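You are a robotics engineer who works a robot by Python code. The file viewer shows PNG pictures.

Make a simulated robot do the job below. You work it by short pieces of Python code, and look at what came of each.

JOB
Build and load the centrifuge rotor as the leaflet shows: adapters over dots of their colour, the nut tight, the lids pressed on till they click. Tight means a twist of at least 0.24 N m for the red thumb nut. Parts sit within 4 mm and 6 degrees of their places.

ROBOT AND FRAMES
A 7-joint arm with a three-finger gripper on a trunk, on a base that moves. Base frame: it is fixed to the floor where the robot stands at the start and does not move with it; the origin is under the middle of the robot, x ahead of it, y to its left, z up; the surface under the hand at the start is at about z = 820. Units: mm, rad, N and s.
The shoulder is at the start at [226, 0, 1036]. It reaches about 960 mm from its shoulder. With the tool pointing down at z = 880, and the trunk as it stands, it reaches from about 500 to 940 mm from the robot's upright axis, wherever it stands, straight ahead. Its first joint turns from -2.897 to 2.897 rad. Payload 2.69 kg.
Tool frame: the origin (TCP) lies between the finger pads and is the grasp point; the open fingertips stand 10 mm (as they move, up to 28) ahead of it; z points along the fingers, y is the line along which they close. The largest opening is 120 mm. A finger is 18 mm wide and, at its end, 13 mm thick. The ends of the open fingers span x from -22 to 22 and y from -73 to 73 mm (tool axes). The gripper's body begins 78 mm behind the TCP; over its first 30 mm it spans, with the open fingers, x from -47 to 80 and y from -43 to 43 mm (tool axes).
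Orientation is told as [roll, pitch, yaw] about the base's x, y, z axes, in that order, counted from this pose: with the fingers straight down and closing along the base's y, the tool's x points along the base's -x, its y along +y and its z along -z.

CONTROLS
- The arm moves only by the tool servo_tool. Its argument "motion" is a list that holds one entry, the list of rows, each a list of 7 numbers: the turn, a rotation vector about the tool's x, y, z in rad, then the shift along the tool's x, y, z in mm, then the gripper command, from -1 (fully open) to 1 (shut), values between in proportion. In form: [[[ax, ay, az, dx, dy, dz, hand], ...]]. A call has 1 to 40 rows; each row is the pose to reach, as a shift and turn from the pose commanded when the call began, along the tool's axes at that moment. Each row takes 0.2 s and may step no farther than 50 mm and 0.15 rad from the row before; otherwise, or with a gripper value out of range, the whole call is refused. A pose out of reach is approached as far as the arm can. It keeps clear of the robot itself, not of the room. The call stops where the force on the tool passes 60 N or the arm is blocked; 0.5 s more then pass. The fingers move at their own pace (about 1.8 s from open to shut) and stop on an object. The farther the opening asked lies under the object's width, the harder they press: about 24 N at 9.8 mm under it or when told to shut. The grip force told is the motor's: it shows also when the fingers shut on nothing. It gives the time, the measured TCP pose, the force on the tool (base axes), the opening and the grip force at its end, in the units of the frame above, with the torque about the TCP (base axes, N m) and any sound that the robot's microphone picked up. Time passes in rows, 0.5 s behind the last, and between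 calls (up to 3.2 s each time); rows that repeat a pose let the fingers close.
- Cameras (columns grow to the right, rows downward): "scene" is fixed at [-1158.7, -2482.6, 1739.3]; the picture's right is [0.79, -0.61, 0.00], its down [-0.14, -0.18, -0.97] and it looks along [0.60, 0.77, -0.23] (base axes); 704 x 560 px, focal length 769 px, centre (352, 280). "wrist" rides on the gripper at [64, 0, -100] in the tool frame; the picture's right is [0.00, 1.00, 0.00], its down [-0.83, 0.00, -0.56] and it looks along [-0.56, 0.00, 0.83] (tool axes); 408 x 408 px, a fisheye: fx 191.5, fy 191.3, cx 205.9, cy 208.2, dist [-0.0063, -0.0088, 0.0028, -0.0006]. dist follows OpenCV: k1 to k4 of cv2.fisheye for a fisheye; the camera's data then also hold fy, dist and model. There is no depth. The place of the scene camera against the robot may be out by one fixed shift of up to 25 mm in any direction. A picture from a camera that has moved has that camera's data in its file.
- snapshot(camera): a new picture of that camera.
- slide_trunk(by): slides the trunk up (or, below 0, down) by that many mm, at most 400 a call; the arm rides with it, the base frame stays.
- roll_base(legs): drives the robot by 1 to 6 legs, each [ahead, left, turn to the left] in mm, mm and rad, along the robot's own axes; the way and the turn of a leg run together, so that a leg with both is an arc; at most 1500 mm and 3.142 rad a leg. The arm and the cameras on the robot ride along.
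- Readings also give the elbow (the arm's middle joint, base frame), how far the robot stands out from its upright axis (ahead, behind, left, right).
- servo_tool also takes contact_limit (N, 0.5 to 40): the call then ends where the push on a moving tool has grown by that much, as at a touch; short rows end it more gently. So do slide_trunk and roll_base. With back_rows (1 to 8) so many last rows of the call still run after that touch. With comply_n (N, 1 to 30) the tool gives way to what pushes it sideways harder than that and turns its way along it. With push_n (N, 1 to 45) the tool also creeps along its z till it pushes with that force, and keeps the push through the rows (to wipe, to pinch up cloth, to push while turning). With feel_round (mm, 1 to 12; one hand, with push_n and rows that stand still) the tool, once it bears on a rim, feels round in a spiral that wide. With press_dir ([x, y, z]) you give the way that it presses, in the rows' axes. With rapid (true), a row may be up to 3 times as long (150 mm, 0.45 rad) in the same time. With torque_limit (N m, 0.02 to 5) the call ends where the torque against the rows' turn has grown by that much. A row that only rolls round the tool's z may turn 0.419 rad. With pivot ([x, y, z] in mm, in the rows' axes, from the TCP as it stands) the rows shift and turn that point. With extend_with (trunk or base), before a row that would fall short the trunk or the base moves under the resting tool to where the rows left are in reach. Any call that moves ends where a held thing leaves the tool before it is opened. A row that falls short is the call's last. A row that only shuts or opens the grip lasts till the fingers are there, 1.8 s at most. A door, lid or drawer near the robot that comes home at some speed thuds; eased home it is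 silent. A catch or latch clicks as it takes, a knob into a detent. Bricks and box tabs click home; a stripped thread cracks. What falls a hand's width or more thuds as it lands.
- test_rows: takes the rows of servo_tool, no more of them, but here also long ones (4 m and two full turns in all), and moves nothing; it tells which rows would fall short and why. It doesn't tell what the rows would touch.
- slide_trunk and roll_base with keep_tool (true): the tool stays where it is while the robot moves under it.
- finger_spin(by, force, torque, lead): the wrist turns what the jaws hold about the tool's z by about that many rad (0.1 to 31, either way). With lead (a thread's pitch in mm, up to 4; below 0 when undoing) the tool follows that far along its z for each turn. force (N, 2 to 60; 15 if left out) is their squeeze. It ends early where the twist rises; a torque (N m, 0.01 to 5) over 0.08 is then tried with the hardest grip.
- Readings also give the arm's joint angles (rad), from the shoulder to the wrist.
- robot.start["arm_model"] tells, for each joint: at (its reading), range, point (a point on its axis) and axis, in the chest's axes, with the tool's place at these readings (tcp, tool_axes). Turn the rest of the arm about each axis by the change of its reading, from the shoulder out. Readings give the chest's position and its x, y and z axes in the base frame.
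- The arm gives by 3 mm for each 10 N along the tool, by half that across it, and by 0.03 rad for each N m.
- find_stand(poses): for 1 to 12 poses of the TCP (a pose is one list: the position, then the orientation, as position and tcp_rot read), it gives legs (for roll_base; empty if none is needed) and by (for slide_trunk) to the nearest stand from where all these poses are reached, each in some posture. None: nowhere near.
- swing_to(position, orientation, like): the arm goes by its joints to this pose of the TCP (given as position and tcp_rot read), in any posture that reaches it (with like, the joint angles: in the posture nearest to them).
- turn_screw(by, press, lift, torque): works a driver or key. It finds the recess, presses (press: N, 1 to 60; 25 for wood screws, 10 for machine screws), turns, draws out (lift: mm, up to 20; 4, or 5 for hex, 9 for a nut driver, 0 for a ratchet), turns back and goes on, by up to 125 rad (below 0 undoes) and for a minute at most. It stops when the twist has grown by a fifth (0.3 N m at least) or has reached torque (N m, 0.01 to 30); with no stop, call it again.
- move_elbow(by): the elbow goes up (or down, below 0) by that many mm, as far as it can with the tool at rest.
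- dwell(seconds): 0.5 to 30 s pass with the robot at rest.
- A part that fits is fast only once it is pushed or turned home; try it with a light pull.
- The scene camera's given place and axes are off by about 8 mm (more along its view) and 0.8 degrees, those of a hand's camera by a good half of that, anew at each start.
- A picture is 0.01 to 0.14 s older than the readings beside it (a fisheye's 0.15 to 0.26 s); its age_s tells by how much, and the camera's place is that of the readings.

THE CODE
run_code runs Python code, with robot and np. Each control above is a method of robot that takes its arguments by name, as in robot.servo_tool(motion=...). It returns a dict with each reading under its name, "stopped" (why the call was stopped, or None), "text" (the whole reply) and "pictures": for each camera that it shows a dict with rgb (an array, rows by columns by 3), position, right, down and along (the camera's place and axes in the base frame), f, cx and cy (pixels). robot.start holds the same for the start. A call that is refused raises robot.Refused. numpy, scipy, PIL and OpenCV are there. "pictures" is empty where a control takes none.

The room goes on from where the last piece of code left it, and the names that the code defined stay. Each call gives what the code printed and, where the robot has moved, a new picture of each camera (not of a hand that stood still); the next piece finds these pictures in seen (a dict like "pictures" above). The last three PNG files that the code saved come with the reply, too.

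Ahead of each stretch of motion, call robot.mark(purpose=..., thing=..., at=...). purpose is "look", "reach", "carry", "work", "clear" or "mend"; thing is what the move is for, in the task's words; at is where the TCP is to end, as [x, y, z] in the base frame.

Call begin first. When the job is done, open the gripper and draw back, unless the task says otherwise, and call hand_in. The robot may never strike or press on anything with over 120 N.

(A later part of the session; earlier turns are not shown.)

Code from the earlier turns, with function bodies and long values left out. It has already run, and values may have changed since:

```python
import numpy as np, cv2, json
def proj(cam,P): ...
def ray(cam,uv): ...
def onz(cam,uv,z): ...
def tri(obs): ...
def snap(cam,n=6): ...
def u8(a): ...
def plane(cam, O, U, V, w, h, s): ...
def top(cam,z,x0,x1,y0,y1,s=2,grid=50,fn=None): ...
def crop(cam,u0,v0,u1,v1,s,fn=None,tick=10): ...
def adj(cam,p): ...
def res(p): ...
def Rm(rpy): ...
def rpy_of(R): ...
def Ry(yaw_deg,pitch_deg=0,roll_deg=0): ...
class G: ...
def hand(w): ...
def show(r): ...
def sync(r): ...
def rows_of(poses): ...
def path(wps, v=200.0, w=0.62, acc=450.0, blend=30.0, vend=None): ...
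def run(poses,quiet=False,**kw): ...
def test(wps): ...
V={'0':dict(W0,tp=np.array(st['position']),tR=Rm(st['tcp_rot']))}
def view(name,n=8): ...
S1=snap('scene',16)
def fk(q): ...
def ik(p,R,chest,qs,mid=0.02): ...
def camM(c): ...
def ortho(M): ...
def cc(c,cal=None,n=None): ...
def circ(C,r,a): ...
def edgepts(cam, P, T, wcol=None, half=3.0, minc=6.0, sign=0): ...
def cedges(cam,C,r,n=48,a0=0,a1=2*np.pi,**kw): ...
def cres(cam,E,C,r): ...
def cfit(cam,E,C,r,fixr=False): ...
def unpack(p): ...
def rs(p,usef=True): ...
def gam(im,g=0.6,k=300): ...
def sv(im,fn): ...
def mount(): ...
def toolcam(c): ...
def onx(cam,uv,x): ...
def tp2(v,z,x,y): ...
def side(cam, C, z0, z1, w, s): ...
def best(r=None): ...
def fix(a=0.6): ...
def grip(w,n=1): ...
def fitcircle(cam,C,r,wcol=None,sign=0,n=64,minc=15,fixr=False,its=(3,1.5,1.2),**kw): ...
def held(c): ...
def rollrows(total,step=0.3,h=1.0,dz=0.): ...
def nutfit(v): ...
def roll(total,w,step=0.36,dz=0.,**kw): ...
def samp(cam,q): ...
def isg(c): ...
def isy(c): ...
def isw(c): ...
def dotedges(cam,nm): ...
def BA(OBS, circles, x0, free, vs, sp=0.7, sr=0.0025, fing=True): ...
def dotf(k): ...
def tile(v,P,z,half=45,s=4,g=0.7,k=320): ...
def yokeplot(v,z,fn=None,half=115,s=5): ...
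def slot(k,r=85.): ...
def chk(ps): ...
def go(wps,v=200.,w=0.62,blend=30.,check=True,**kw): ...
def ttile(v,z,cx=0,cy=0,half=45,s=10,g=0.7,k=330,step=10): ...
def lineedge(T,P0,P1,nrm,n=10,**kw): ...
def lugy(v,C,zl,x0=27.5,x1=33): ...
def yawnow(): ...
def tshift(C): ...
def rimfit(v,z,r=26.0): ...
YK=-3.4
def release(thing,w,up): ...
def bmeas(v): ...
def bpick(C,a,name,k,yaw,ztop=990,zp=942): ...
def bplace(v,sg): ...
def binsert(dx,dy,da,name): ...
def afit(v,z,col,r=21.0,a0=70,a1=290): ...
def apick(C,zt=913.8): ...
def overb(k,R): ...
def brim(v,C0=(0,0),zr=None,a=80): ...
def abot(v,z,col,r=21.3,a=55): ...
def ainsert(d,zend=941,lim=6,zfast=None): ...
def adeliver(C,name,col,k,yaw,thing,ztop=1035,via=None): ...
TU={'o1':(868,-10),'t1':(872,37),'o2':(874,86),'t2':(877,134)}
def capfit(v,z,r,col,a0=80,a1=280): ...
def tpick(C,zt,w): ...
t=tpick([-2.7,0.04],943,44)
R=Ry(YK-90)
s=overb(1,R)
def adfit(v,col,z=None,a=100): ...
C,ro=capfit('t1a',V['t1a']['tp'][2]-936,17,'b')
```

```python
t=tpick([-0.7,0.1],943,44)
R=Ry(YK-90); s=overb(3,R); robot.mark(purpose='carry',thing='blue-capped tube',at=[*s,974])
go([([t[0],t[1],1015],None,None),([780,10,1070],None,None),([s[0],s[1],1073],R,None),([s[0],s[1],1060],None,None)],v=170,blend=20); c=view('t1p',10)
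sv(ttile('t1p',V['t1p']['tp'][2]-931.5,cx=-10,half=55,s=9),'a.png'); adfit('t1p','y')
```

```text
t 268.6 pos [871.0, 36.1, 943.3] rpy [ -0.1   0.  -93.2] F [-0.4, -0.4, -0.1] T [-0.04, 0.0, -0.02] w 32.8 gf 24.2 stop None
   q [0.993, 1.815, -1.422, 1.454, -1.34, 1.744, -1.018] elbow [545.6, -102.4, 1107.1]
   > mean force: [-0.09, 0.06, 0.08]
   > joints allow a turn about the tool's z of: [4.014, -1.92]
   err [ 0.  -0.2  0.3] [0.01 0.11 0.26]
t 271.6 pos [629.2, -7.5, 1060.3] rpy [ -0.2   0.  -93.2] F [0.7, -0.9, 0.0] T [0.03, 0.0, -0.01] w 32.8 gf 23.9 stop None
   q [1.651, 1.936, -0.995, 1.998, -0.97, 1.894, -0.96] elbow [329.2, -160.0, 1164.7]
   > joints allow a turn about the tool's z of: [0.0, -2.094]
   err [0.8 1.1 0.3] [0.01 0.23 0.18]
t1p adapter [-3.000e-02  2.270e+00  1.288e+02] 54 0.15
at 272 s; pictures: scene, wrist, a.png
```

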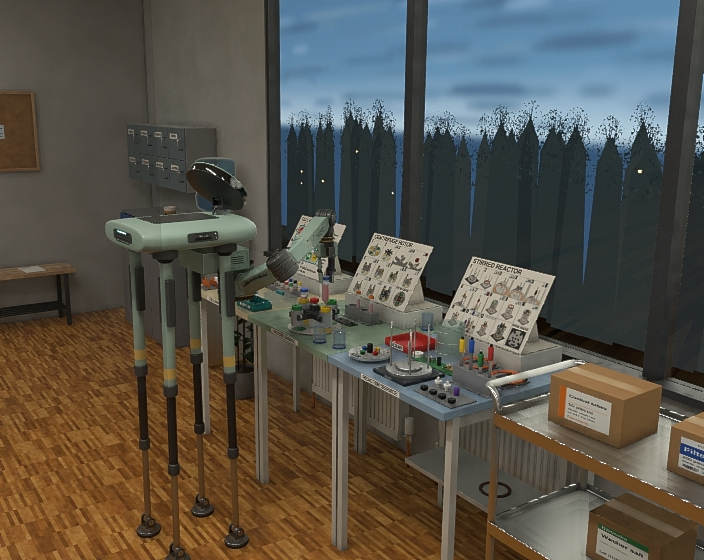

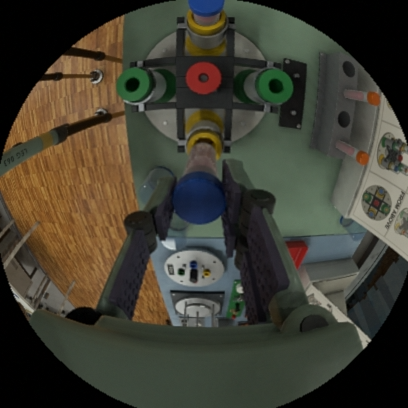

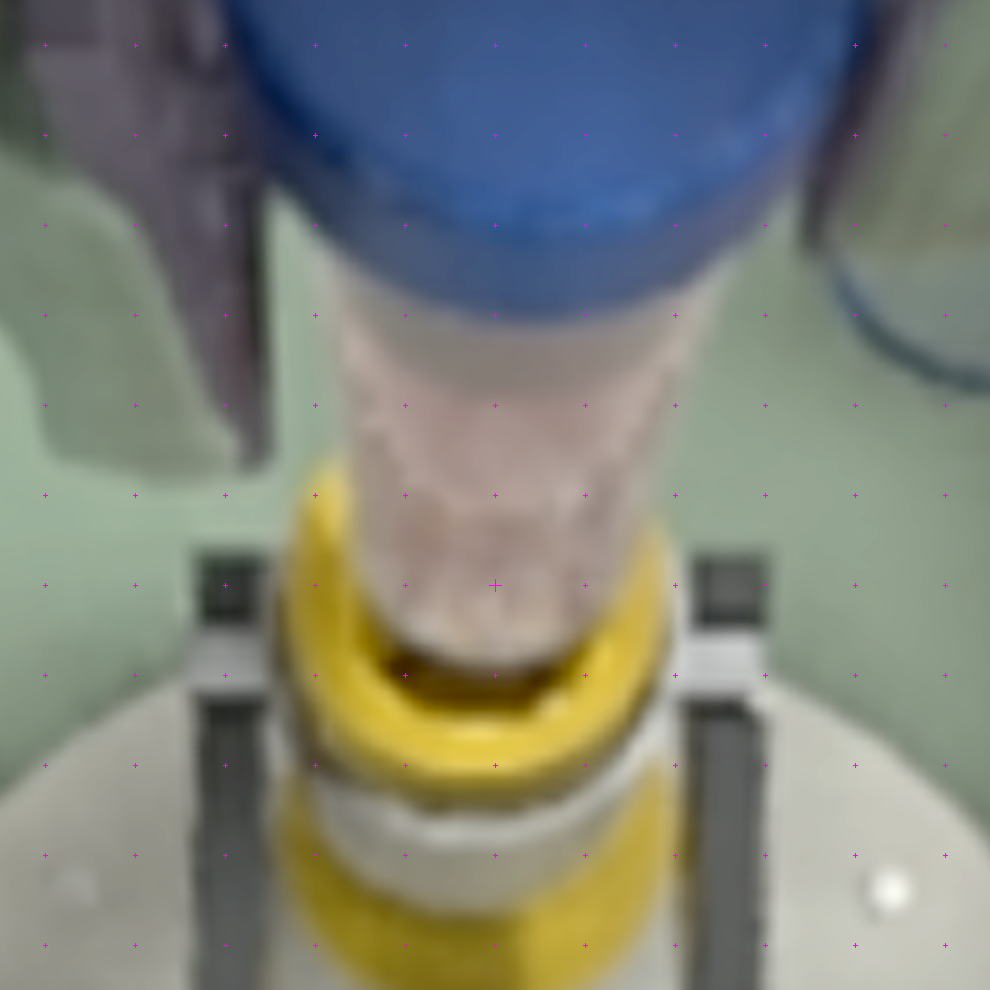

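```python
r=ainsert([-0.4,1.5],zend=966)
if r['position'][2]<977.5:
    release('blue-capped tube',48,1015)
    robot.mark(purpose='reach',thing='orange-capped tube',at=[*TU['o2'],948])
    r=go([([G.p[0],G.p[1],1020],None,None),([*TU['o2'],1008],Ry(YK-90),40),([*TU['o2'],980],None,None)],v=190,blend=16); c=view('o2a',10)
    C,ro=capfit('o2a',V['o2a']['tp'][2]-941,10.4,'o'); sv(ttile('o2a',C[2],half=30,s=10),'a.png')
```

```text
t 276.0 pos [630.0, -9.2, 974.4] rpy [ -0.1   0.  -93.2] F [-1.0, -0.5, 0.9] T [-0.02, 0.01, -0.02] w 32.8 gf 23.8 stop stopped in row 19: the force on the tool changed by as much as was asked; the commanded pose now lies on the row's line, as far along as the tool got
   q [1.67, 1.817, -1.133, 2.157, -1.114, 1.782, -0.927] elbow [323.2, -175.3, 1121.1]
   > joints allow a turn about the tool's z of: [0.698, -2.094]
   > stopped in row 19: the force on the tool changed by as much as was asked; the commanded pose now lies on the row's line, as far along as the tool got
   err [0. 0. 0.] [0. 0. 0.]
t 279.7 pos [875.6, 85.8, 979.2] rpy [ -0.2   0.  -93.7] F [-0.1, 0.2, 0.5] T [0.01, -0.03, 0.0] w 40.1 gf 0.0 stop None
   q [0.911, 1.911, -1.438, 1.424, -1.246, 1.747, -0.942] elbow [561.5, -72.4, 1141.3]
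   > joints allow a turn about the tool's z of: [4.014, -2.094]
   err [ 1.6 -0.2 -0.8] [ 0.01  0.17 -0.34]
o2a cap [ 0.5  -0.85 38.2 ] 10.4 62 0.1 base [874.7  86.4 941. ]
at 280 s; pictures: scene, wrist, a.png
```

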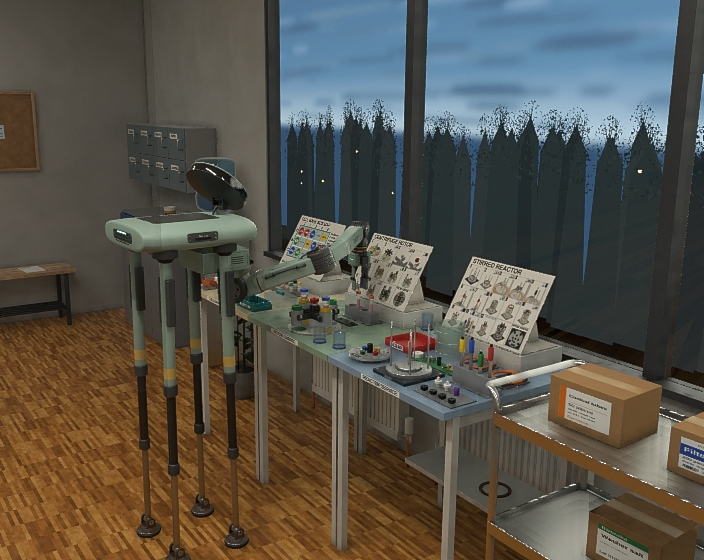

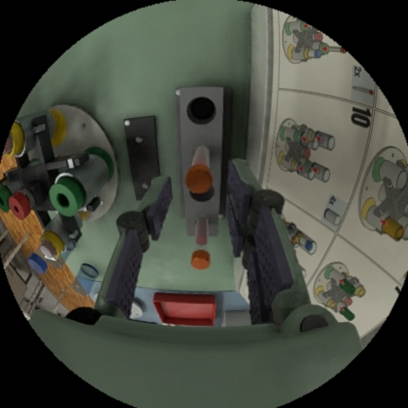

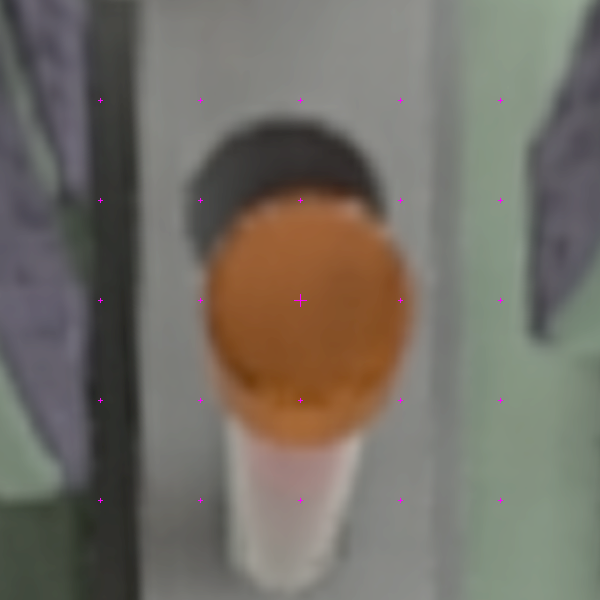

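```python
t=tpick([0.5,-0.85],948,32); c=view('o2g',6)
R=Ry(YK-90); s=overb(2,R); robot.mark(purpose='carry',thing='orange-capped tube',at=[*s,980])
go([([t[0],t[1],1020],None,None),([780,82,1084],None,None),([s[0],s[1],1088],R,None),([s[0],s[1],1065],None,None)],v=170,blend=18); c=view('o2p',10)
sv(ttile('o2p',V['o2p']['tp'][2]-931.5,cx=-10,half=45,s=11),'a.png'); adfit('o2p','g')
```

```text
t 281.5 pos [873.6, 86.5, 946.8] rpy [ -0.1   0.4 -93.7] F [-0.1, -0.3, 1.6] T [-0.02, -0.01, -0.01] w 20.0 gf 23.6 stop None
   q [0.93, 1.868, -1.464, 1.484, -1.276, 1.693, -0.92] elbow [559.2, -83.6, 1129.0]
   > mean force: [-0.08, -0.19, 0.33]
   > joints allow a turn about the tool's z of: [4.014, -2.094]
   err [ 0.6  0.2 -1.2] [ 0.41  0.09 -0.14]
t 285.1 pos [549.7, 80.6, 1065.6] rpy [ -0.1   0.1 -93.2] F [1.2, 0.1, 0.0] T [0.0, 0.05, 0.03] w 20.0 gf 23.7 stop None
   q [1.644, 1.895, -0.756, 2.255, -0.759, 1.909, -0.618] elbow [322.5, -160.7, 1157.1]
   > joints allow a turn about the tool's z of: [0.175, -2.443]
   err [ 1.1 -0.7  0.6] [0.06 0.05 0.18]
o2p adapter [  3.    -0.55 134.1 ] 51 0.21
at 285 s; pictures: scene, wrist, a.png
```

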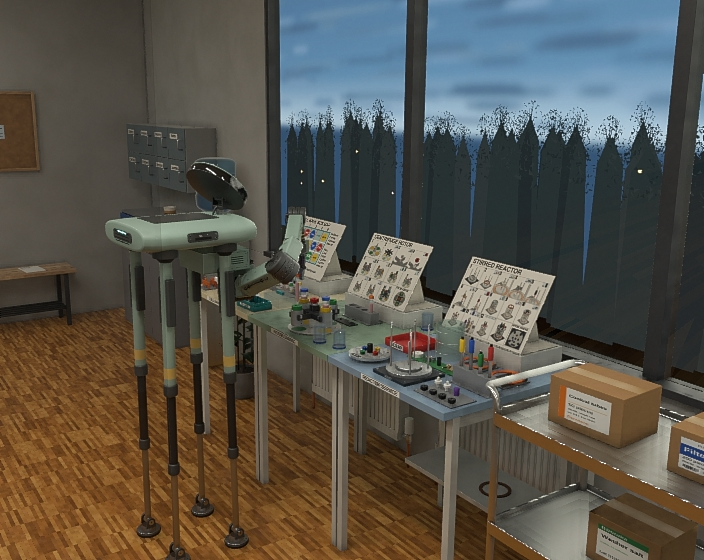

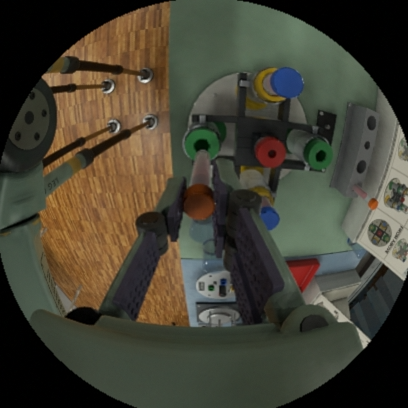

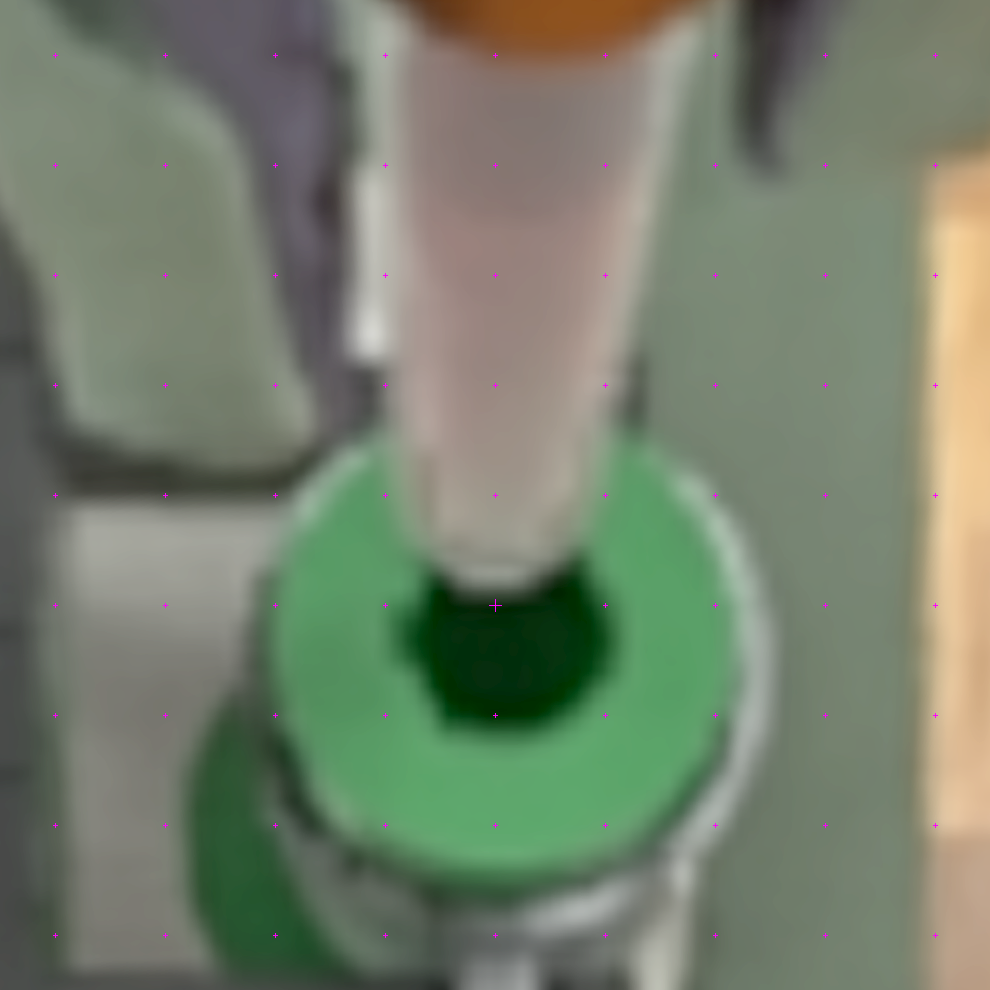

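```python
r=ainsert([3.3,-1.0],zend=970)
if r['position'][2]<982:
    release('orange-capped tube',38,1020)
    robot.mark(purpose='reach',thing='orange-capped tube',at=[*TU['o1'],948])
    r=go([([G.p[0],G.p[1],1025],None,None),([*TU['o1'],1015],Ry(YK-90),40),([*TU['o1'],980],None,None)],v=190,blend=16); c=view('o1a',10)
    C,ro=capfit('o1a',V['o1a']['tp'][2]-941,10.4,'o'); sv(ttile('o1a',C[2],half=30,s=10),'a.png')
```

```text
t 289.6 pos [549.5, 83.9, 979.4] rpy [ -0.1   0.1 -93.2] F [-0.2, -0.4, 1.8] T [-0.02, 0.0, -0.03] w 20.0 gf 24.2 stop stopped in row 20: the force on the tool changed by as much as was asked; the commanded pose now lies on the row's line, as far along as the tool got
   q [1.71, 1.834, -0.927, 2.452, -0.899, 1.738, -0.628] elbow [306.4, -170.6, 1129.7]
   > joints allow a turn about the tool's z of: [0.349, -2.443]
   > stopped in row 20: the force on the tool changed by as much as was asked; the commanded pose now lies on the row's line, as far along as the tool got
   err [0. 0. 0.] [0. 0. 0.]
t 293.7 pos [867.3, -9.4, 982.8] rpy [  0.1  -0.2 -93.7] F [-0.6, -0.9, -0.7] T [0.01, 0.02, 0.0] w 40.4 gf 0.0 stop None
   q [1.037, 1.878, -1.41, 1.36, -1.302, 1.785, -1.129] elbow [531.8, -106.9, 1132.1]
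   > joints allow a turn about the tool's z of: [4.189, -1.745]
   err [-0.7  0.6  2.8] [-0.23 -0.04 -0.34]
o1a cap [-0.39  1.21 41.8 ] 10.17 64 0.07 base [868.5 -10.  941. ]
at 294 s; pictures: scene, wrist, a.png
```

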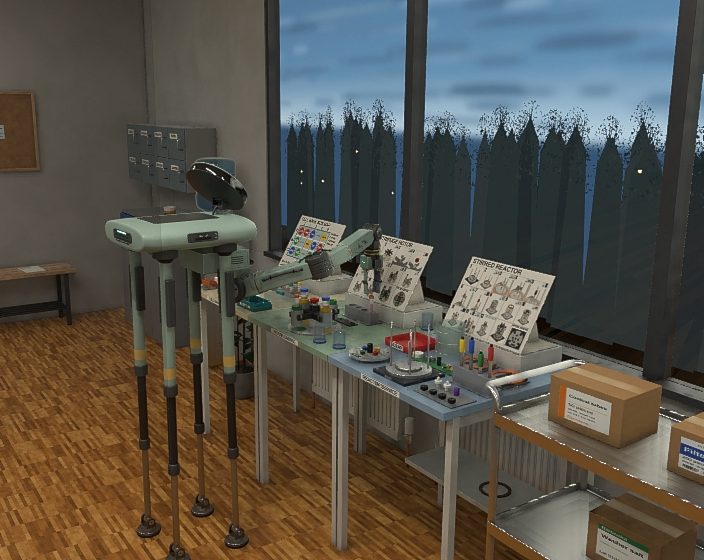

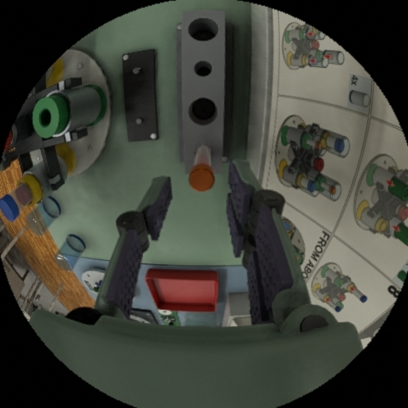

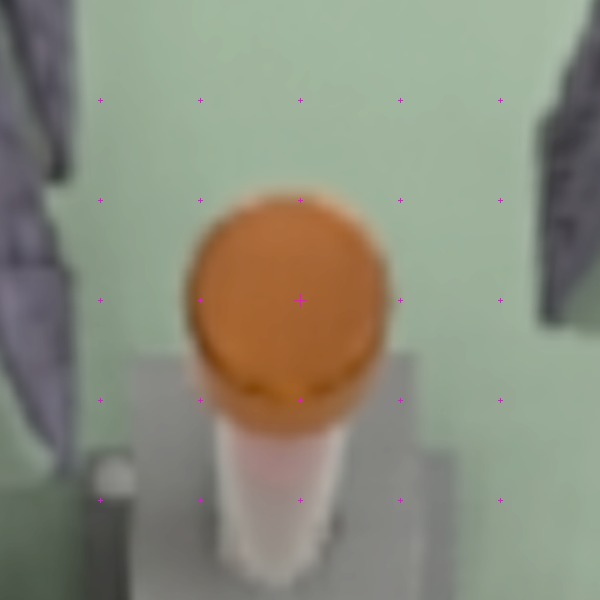

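```python
t=tpick([-0.3,1.2],947.5,32)
R=Ry(YK-90); s=overb(0,R); robot.mark(purpose='carry',thing='orange-capped tube',at=[*s,980])
go([([t[0],t[1],1020],None,None),([790,30,1076],None,None),([s[0],s[1],1080],R,None),([s[0],s[1],1065],None,None)],v=170,blend=16); c=view('o1p',10)
sv(ttile('o1p',V['o1p']['tp'][2]-931.5,cx=-10,half=45,s=11),'a.png'); adfit('o1p','g')
```

```text
t 295.5 pos [867.6, -8.5, 948.3] rpy [  0.3   0.3 -93.7] F [-0.3, 0.2, -0.9] T [-0.02, -0.01, -0.03] w 20.1 gf 24.1 stop None
   q [1.054, 1.831, -1.436, 1.41, -1.332, 1.733, -1.114] elbow [526.8, -112.9, 1113.8]
   > mean force: [-0.01, 0.17, -0.01]
   > joints allow a turn about the tool's z of: [4.189, -1.92]
   err [-0.6  1.6  0.8] [ 0.26 -0.36 -0.22]
t 298.2 pos [718.8, 70.6, 1065.3] rpy [  0.2   0.1 -93.3] F [0.7, 0.5, -1.3] T [0.0, 0.01, 0.02] w 20.1 gf 23.9 stop None
   q [1.307, 2.011, -1.117, 1.836, -1.007, 1.841, -0.803] elbow [440.1, -127.5, 1184.5]
   > joints allow a turn about the tool's z of: [0.0, -2.269]
   err [ 0.5 -0.6  0.3] [ 0.04 -0.23  0.07]
o1p adapter [ -0.33  -1.08 133.8 ] 44 0.11
at 298 s; pictures: scene, wrist, a.png
```

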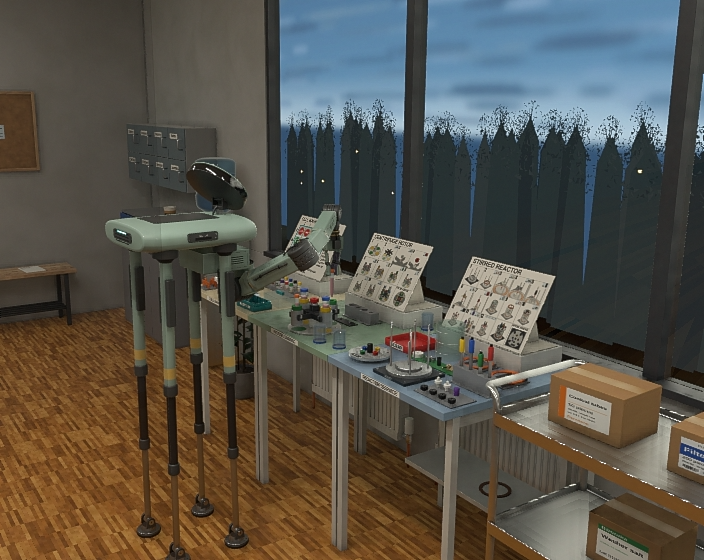

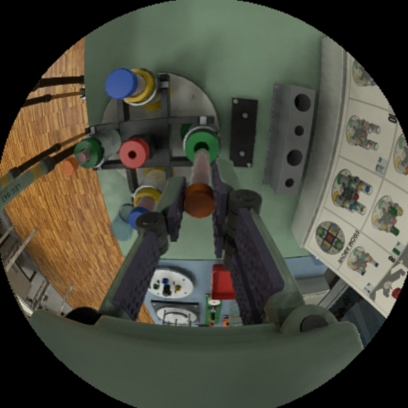

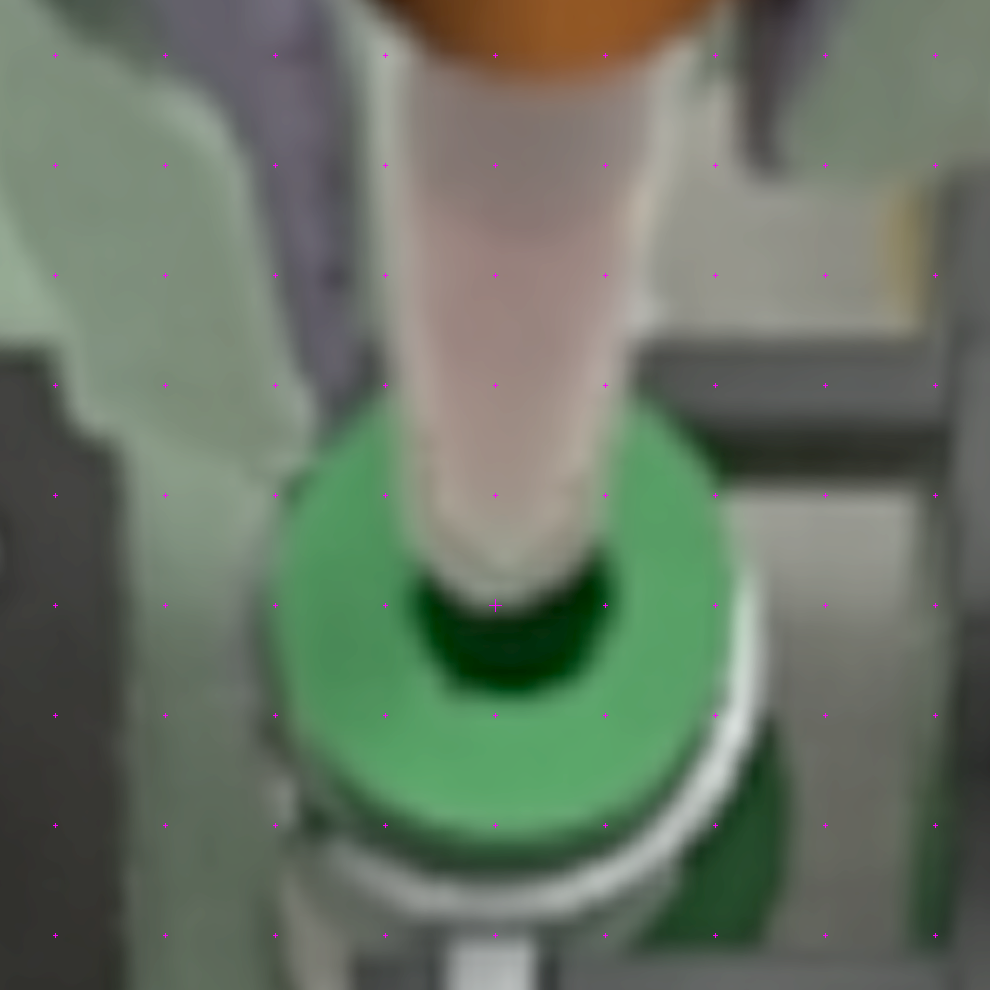

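```python
r=ainsert([-1.2,-1.1],zend=970); c=view('o1s',6)
LD={'l1':(541,-95),'l2':(560,-200),'l3':(1003,-215),'l4':(1066,327)}
rows=[np.hstack([tile(v,LD[b],824) for v in vv]) for b,vv in (('l1',['0','G','b2p','b1a']),('l2',['0','G','b2p','b1a']),('l3',['0','A','b2a','y1a']),('l4',['b4a','y2a','g2a','b3a']))]
sv(np.vstack(rows),'a.png')
sv(np.hstack([gam(side(cc(V[v]),LD[b],795,925,80,4.8),0.7,320) for b,v in (('l1','b2s'),('l2','b1a'),('l3','b2a'),('l4','g2a'))]),'b.png')
sv(gam(crop(S1,305,315,352,355,22,tick=5),0.8,290),'c.png')
```

```text
t 302.6 pos [717.2, 70.8, 981.3] rpy [  0.3   0.1 -93.3] F [-0.2, -0.6, 1.2] T [-0.06, 0.0, -0.01] w 20.1 gf 23.7 stop stopped in row 20: the force on the tool changed by as much as was asked; the commanded pose now lies on the row's line, as far along as the tool got
   q [1.335, 1.899, -1.23, 1.998, -1.127, 1.719, -0.759] elbow [437.2, -146.9, 1145.4]
   > joints allow a turn about the tool's z of: [0.698, -2.269]
   > stopped in row 20: the force on the tool changed by as much as was asked; the commanded pose now lies on the row's line, as far along as the tool got
   err [0. 0. 0.] [0. 0. 0.]
at 303 s; pictures: scene, wrist, a.png, b.png, c.png
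```

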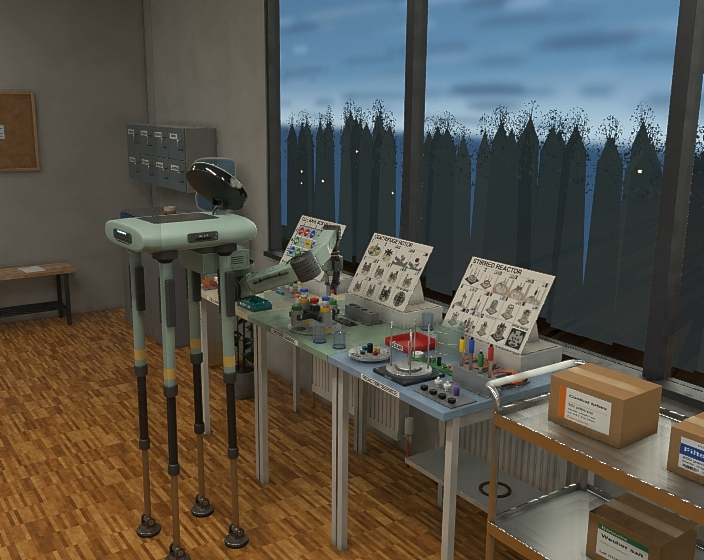

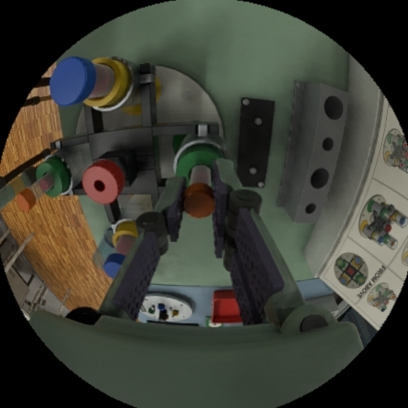

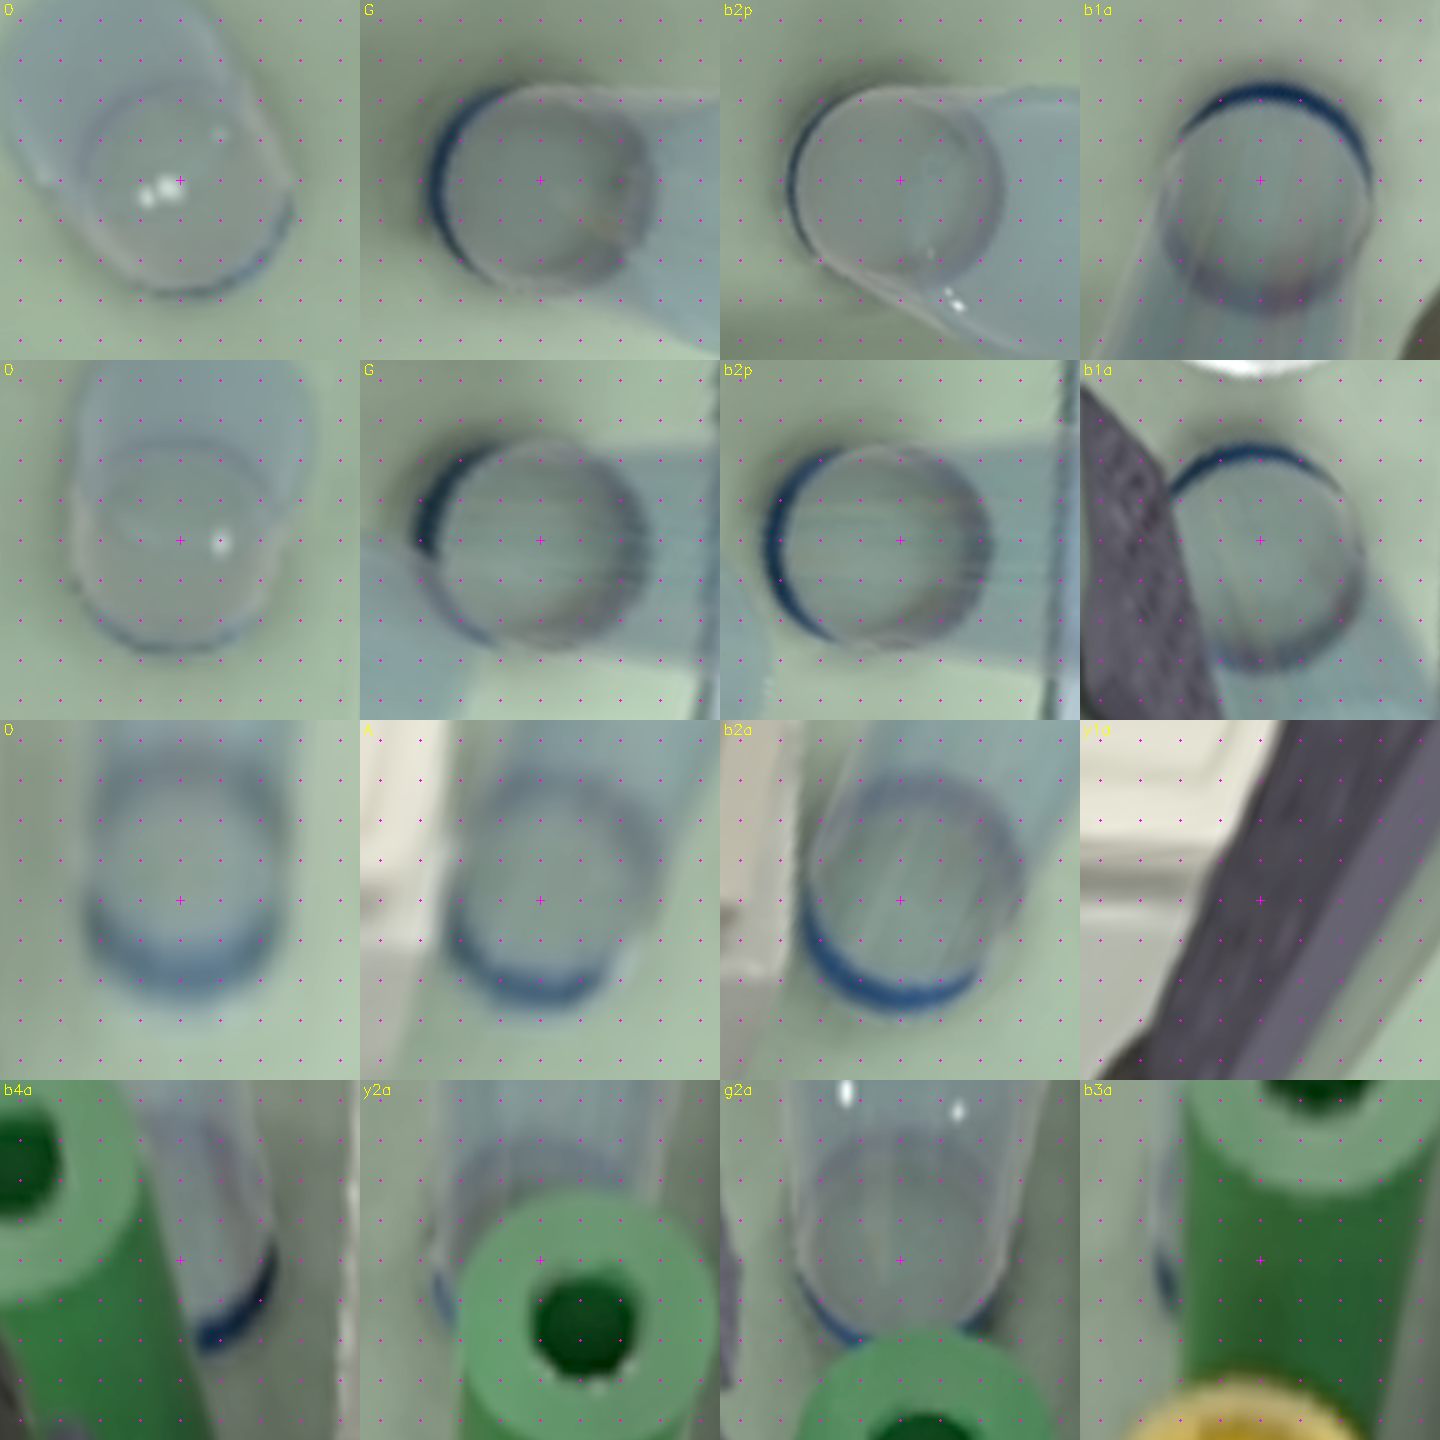

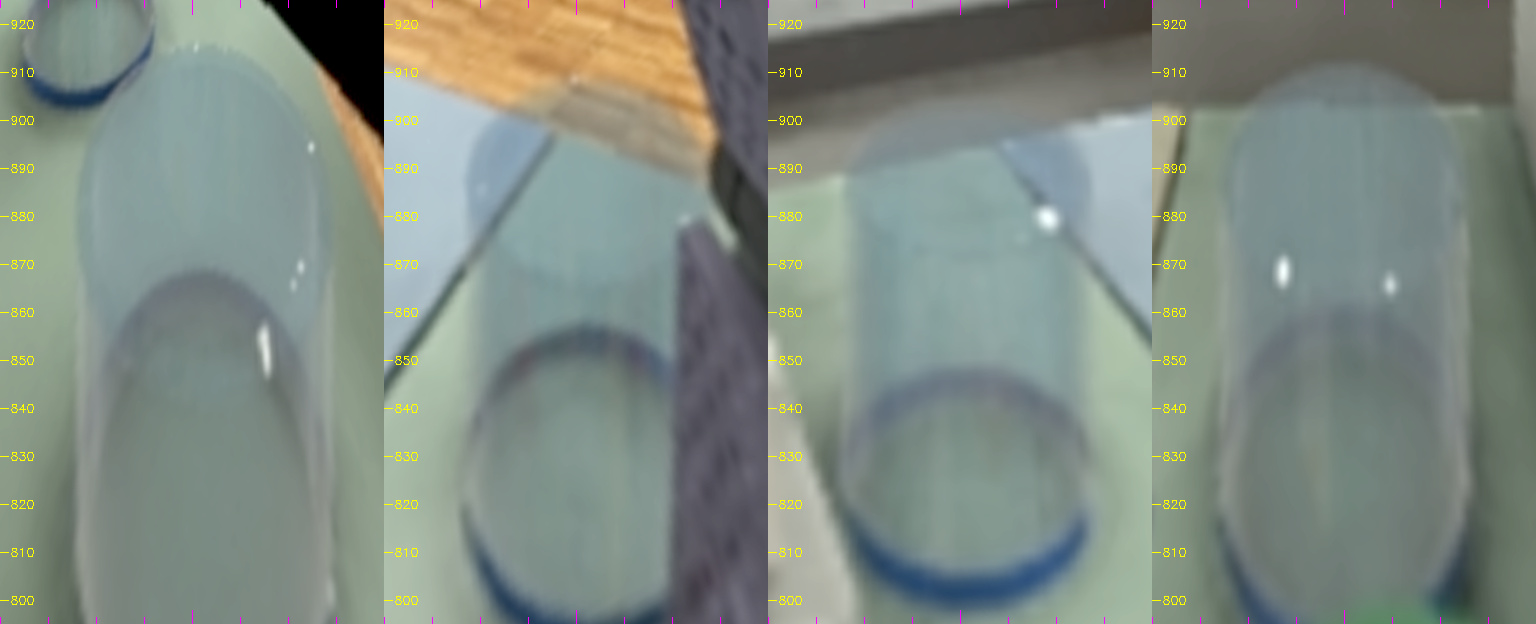

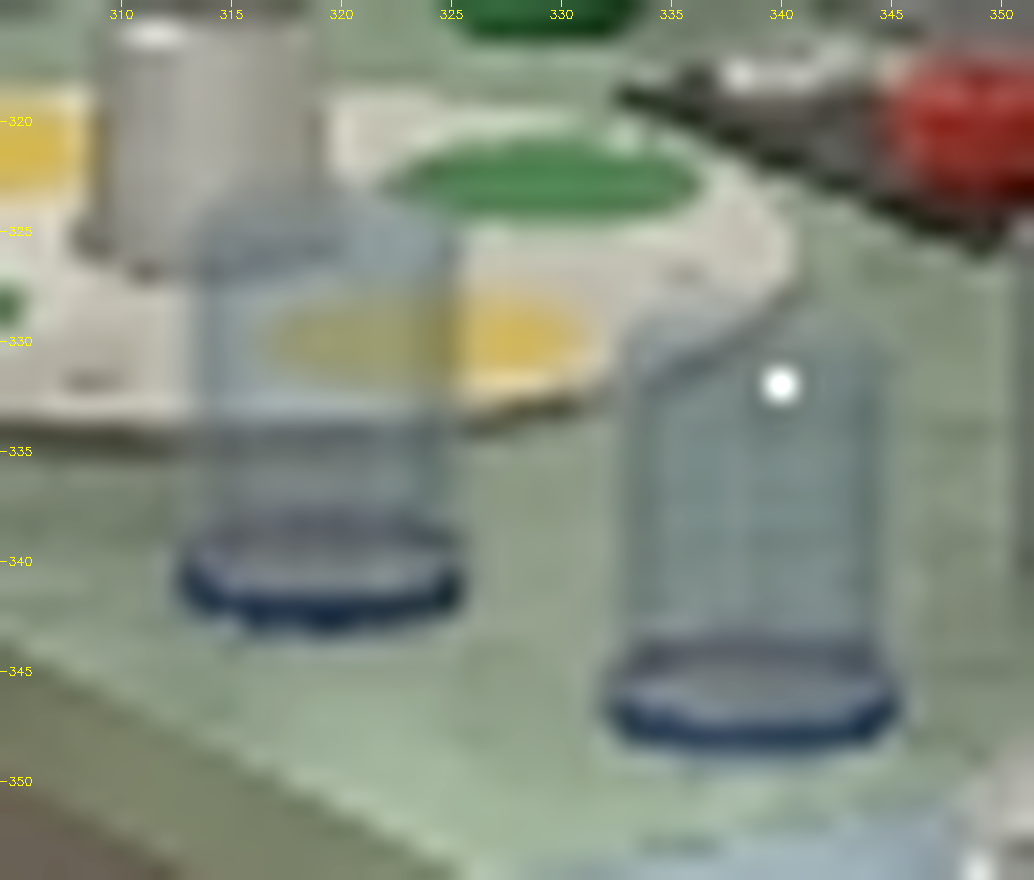

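```python
sv(np.hstack([gam(top(cc(V[v]),893,900,1130,-300,-130,3,10),0.7,320) for v in ('A','b2a','o1a')]),'a.png')
sv(np.hstack([gam(top(cc(V[v]),820,900,1130,-300,-130,3,10),0.7,320) for v in ('0','A','b2a')]),'b.png')
sv(np.hstack([gam(crop(V['b2a'],150,190,290,330,5),0.7,320),gam(crop(S1,395,280,465,350,10),0.8,290)]),'c.png')
```

```text
at 303 s; pictures: a.png, b.png, c.png
```

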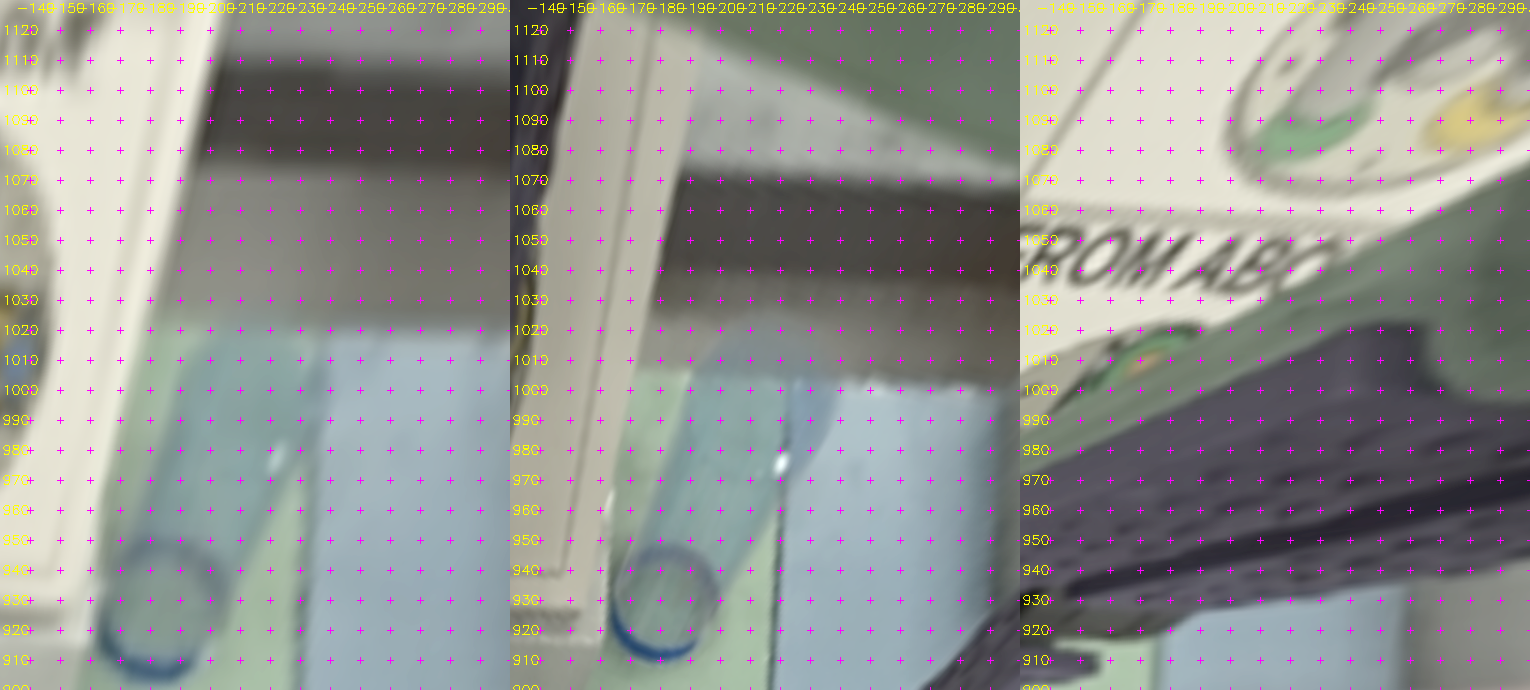

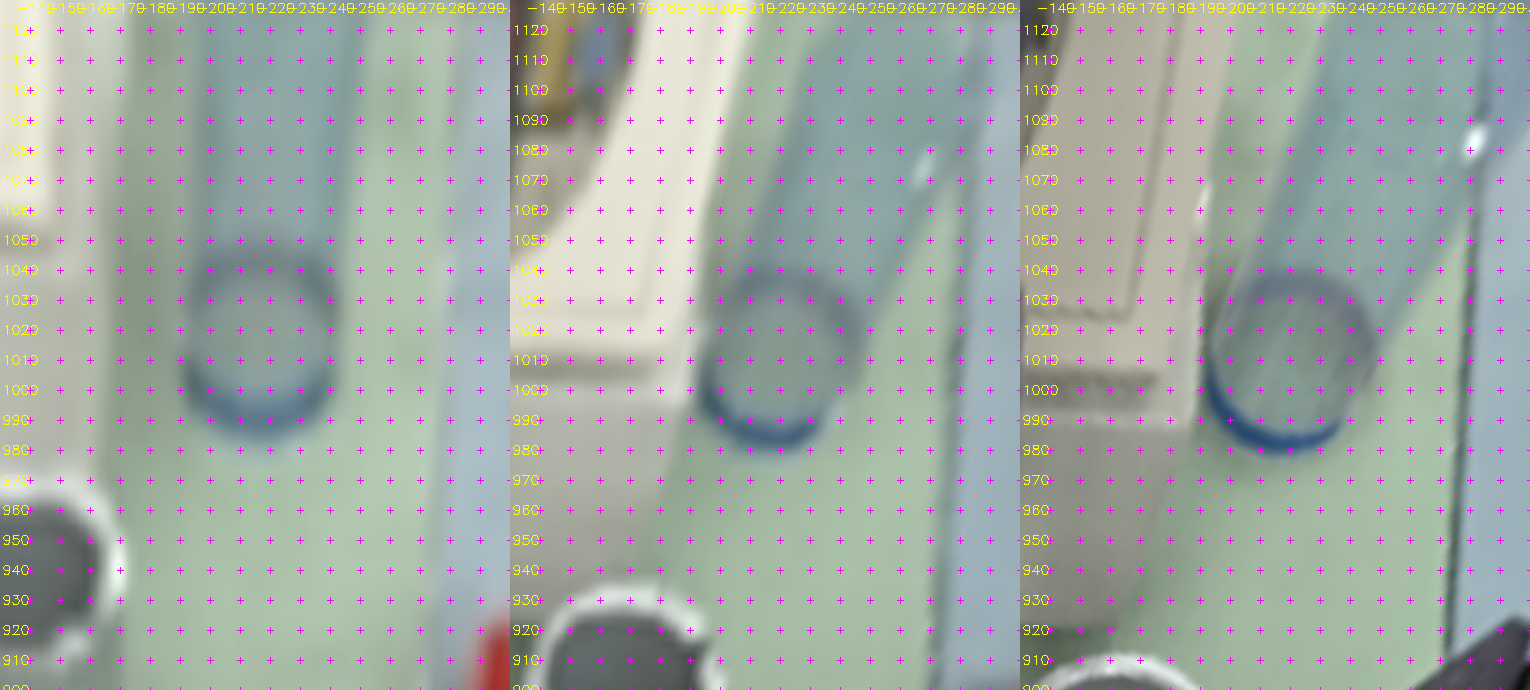

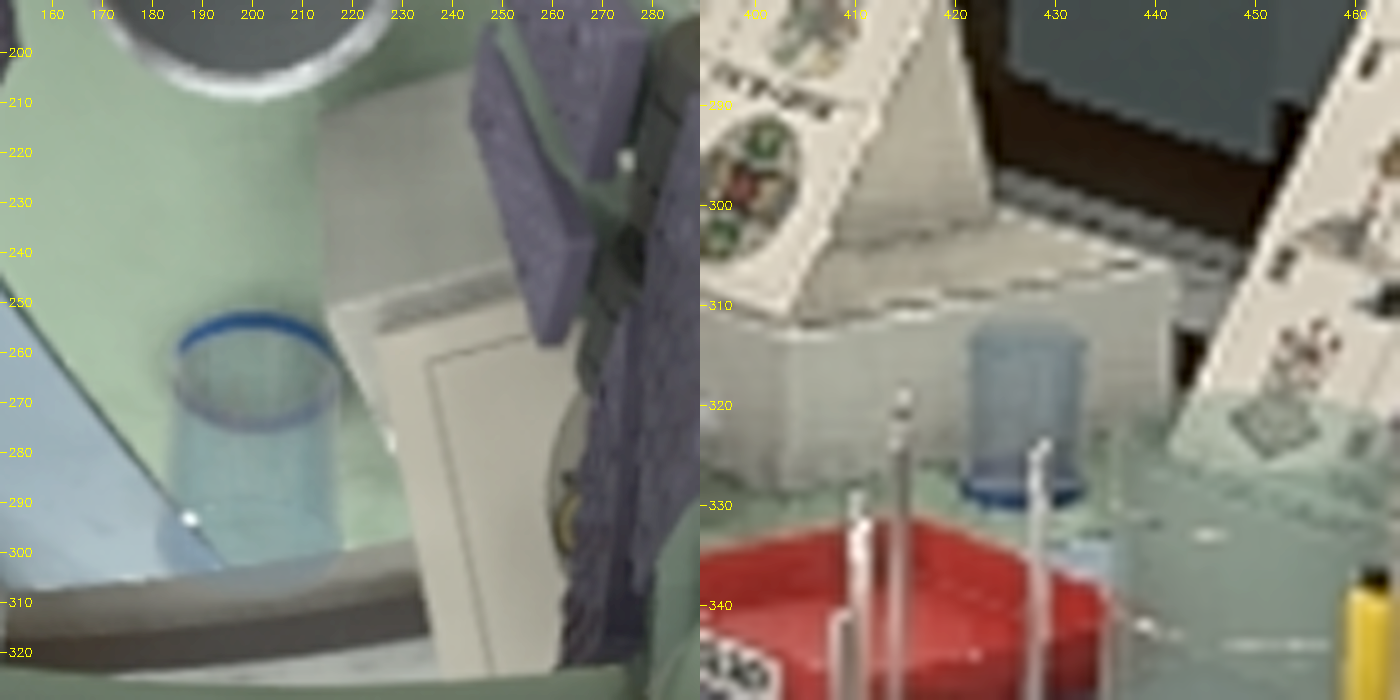

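```python
LD={'l1':(538.5,-95.5),'l2':(558.5,-197.5),'l3':(1004,-217),'l4':(1067,327)}
release('orange-capped tube',38,1020)
robot.mark(purpose='reach',thing='lid 1',at=[*LD['l1'],887])
r=go([([G.p[0],G.p[1],1026],None,None),([560,-80,1026],Ry(YK-90),70),([*LD['l1'],1000],None,None),([*LD['l1'],925],None,None)],v=190,blend=18); c=view('l1a',14)
sv(np.hstack([ttile('l1a',V['l1a']['tp'][2]-886,s=8,g=1.0,k=400),ttile('l1a',V['l1a']['tp'][2]-820,s=8,g=1.0,k=400)]),'a.png')
```

```text
t 306.6 pos [537.7, -94.5, 924.3] rpy [ -0.1  -0.3 -93.8] F [-0.5, -0.9, 0.6] T [0.01, 0.0, 0.02] w 70.1 gf 0.1 stop None
   q [2.079, 1.784, -1.232, 2.272, -1.192, 1.686, -1.255] elbow [186.7, -151.5, 1107.3]
   > joints allow a turn about the tool's z of: [0.175, -1.745]
   err [-0.8  1.  -0.7] [-0.28  0.13 -0.39]
at 307 s; pictures: scene, wrist, a.png
```

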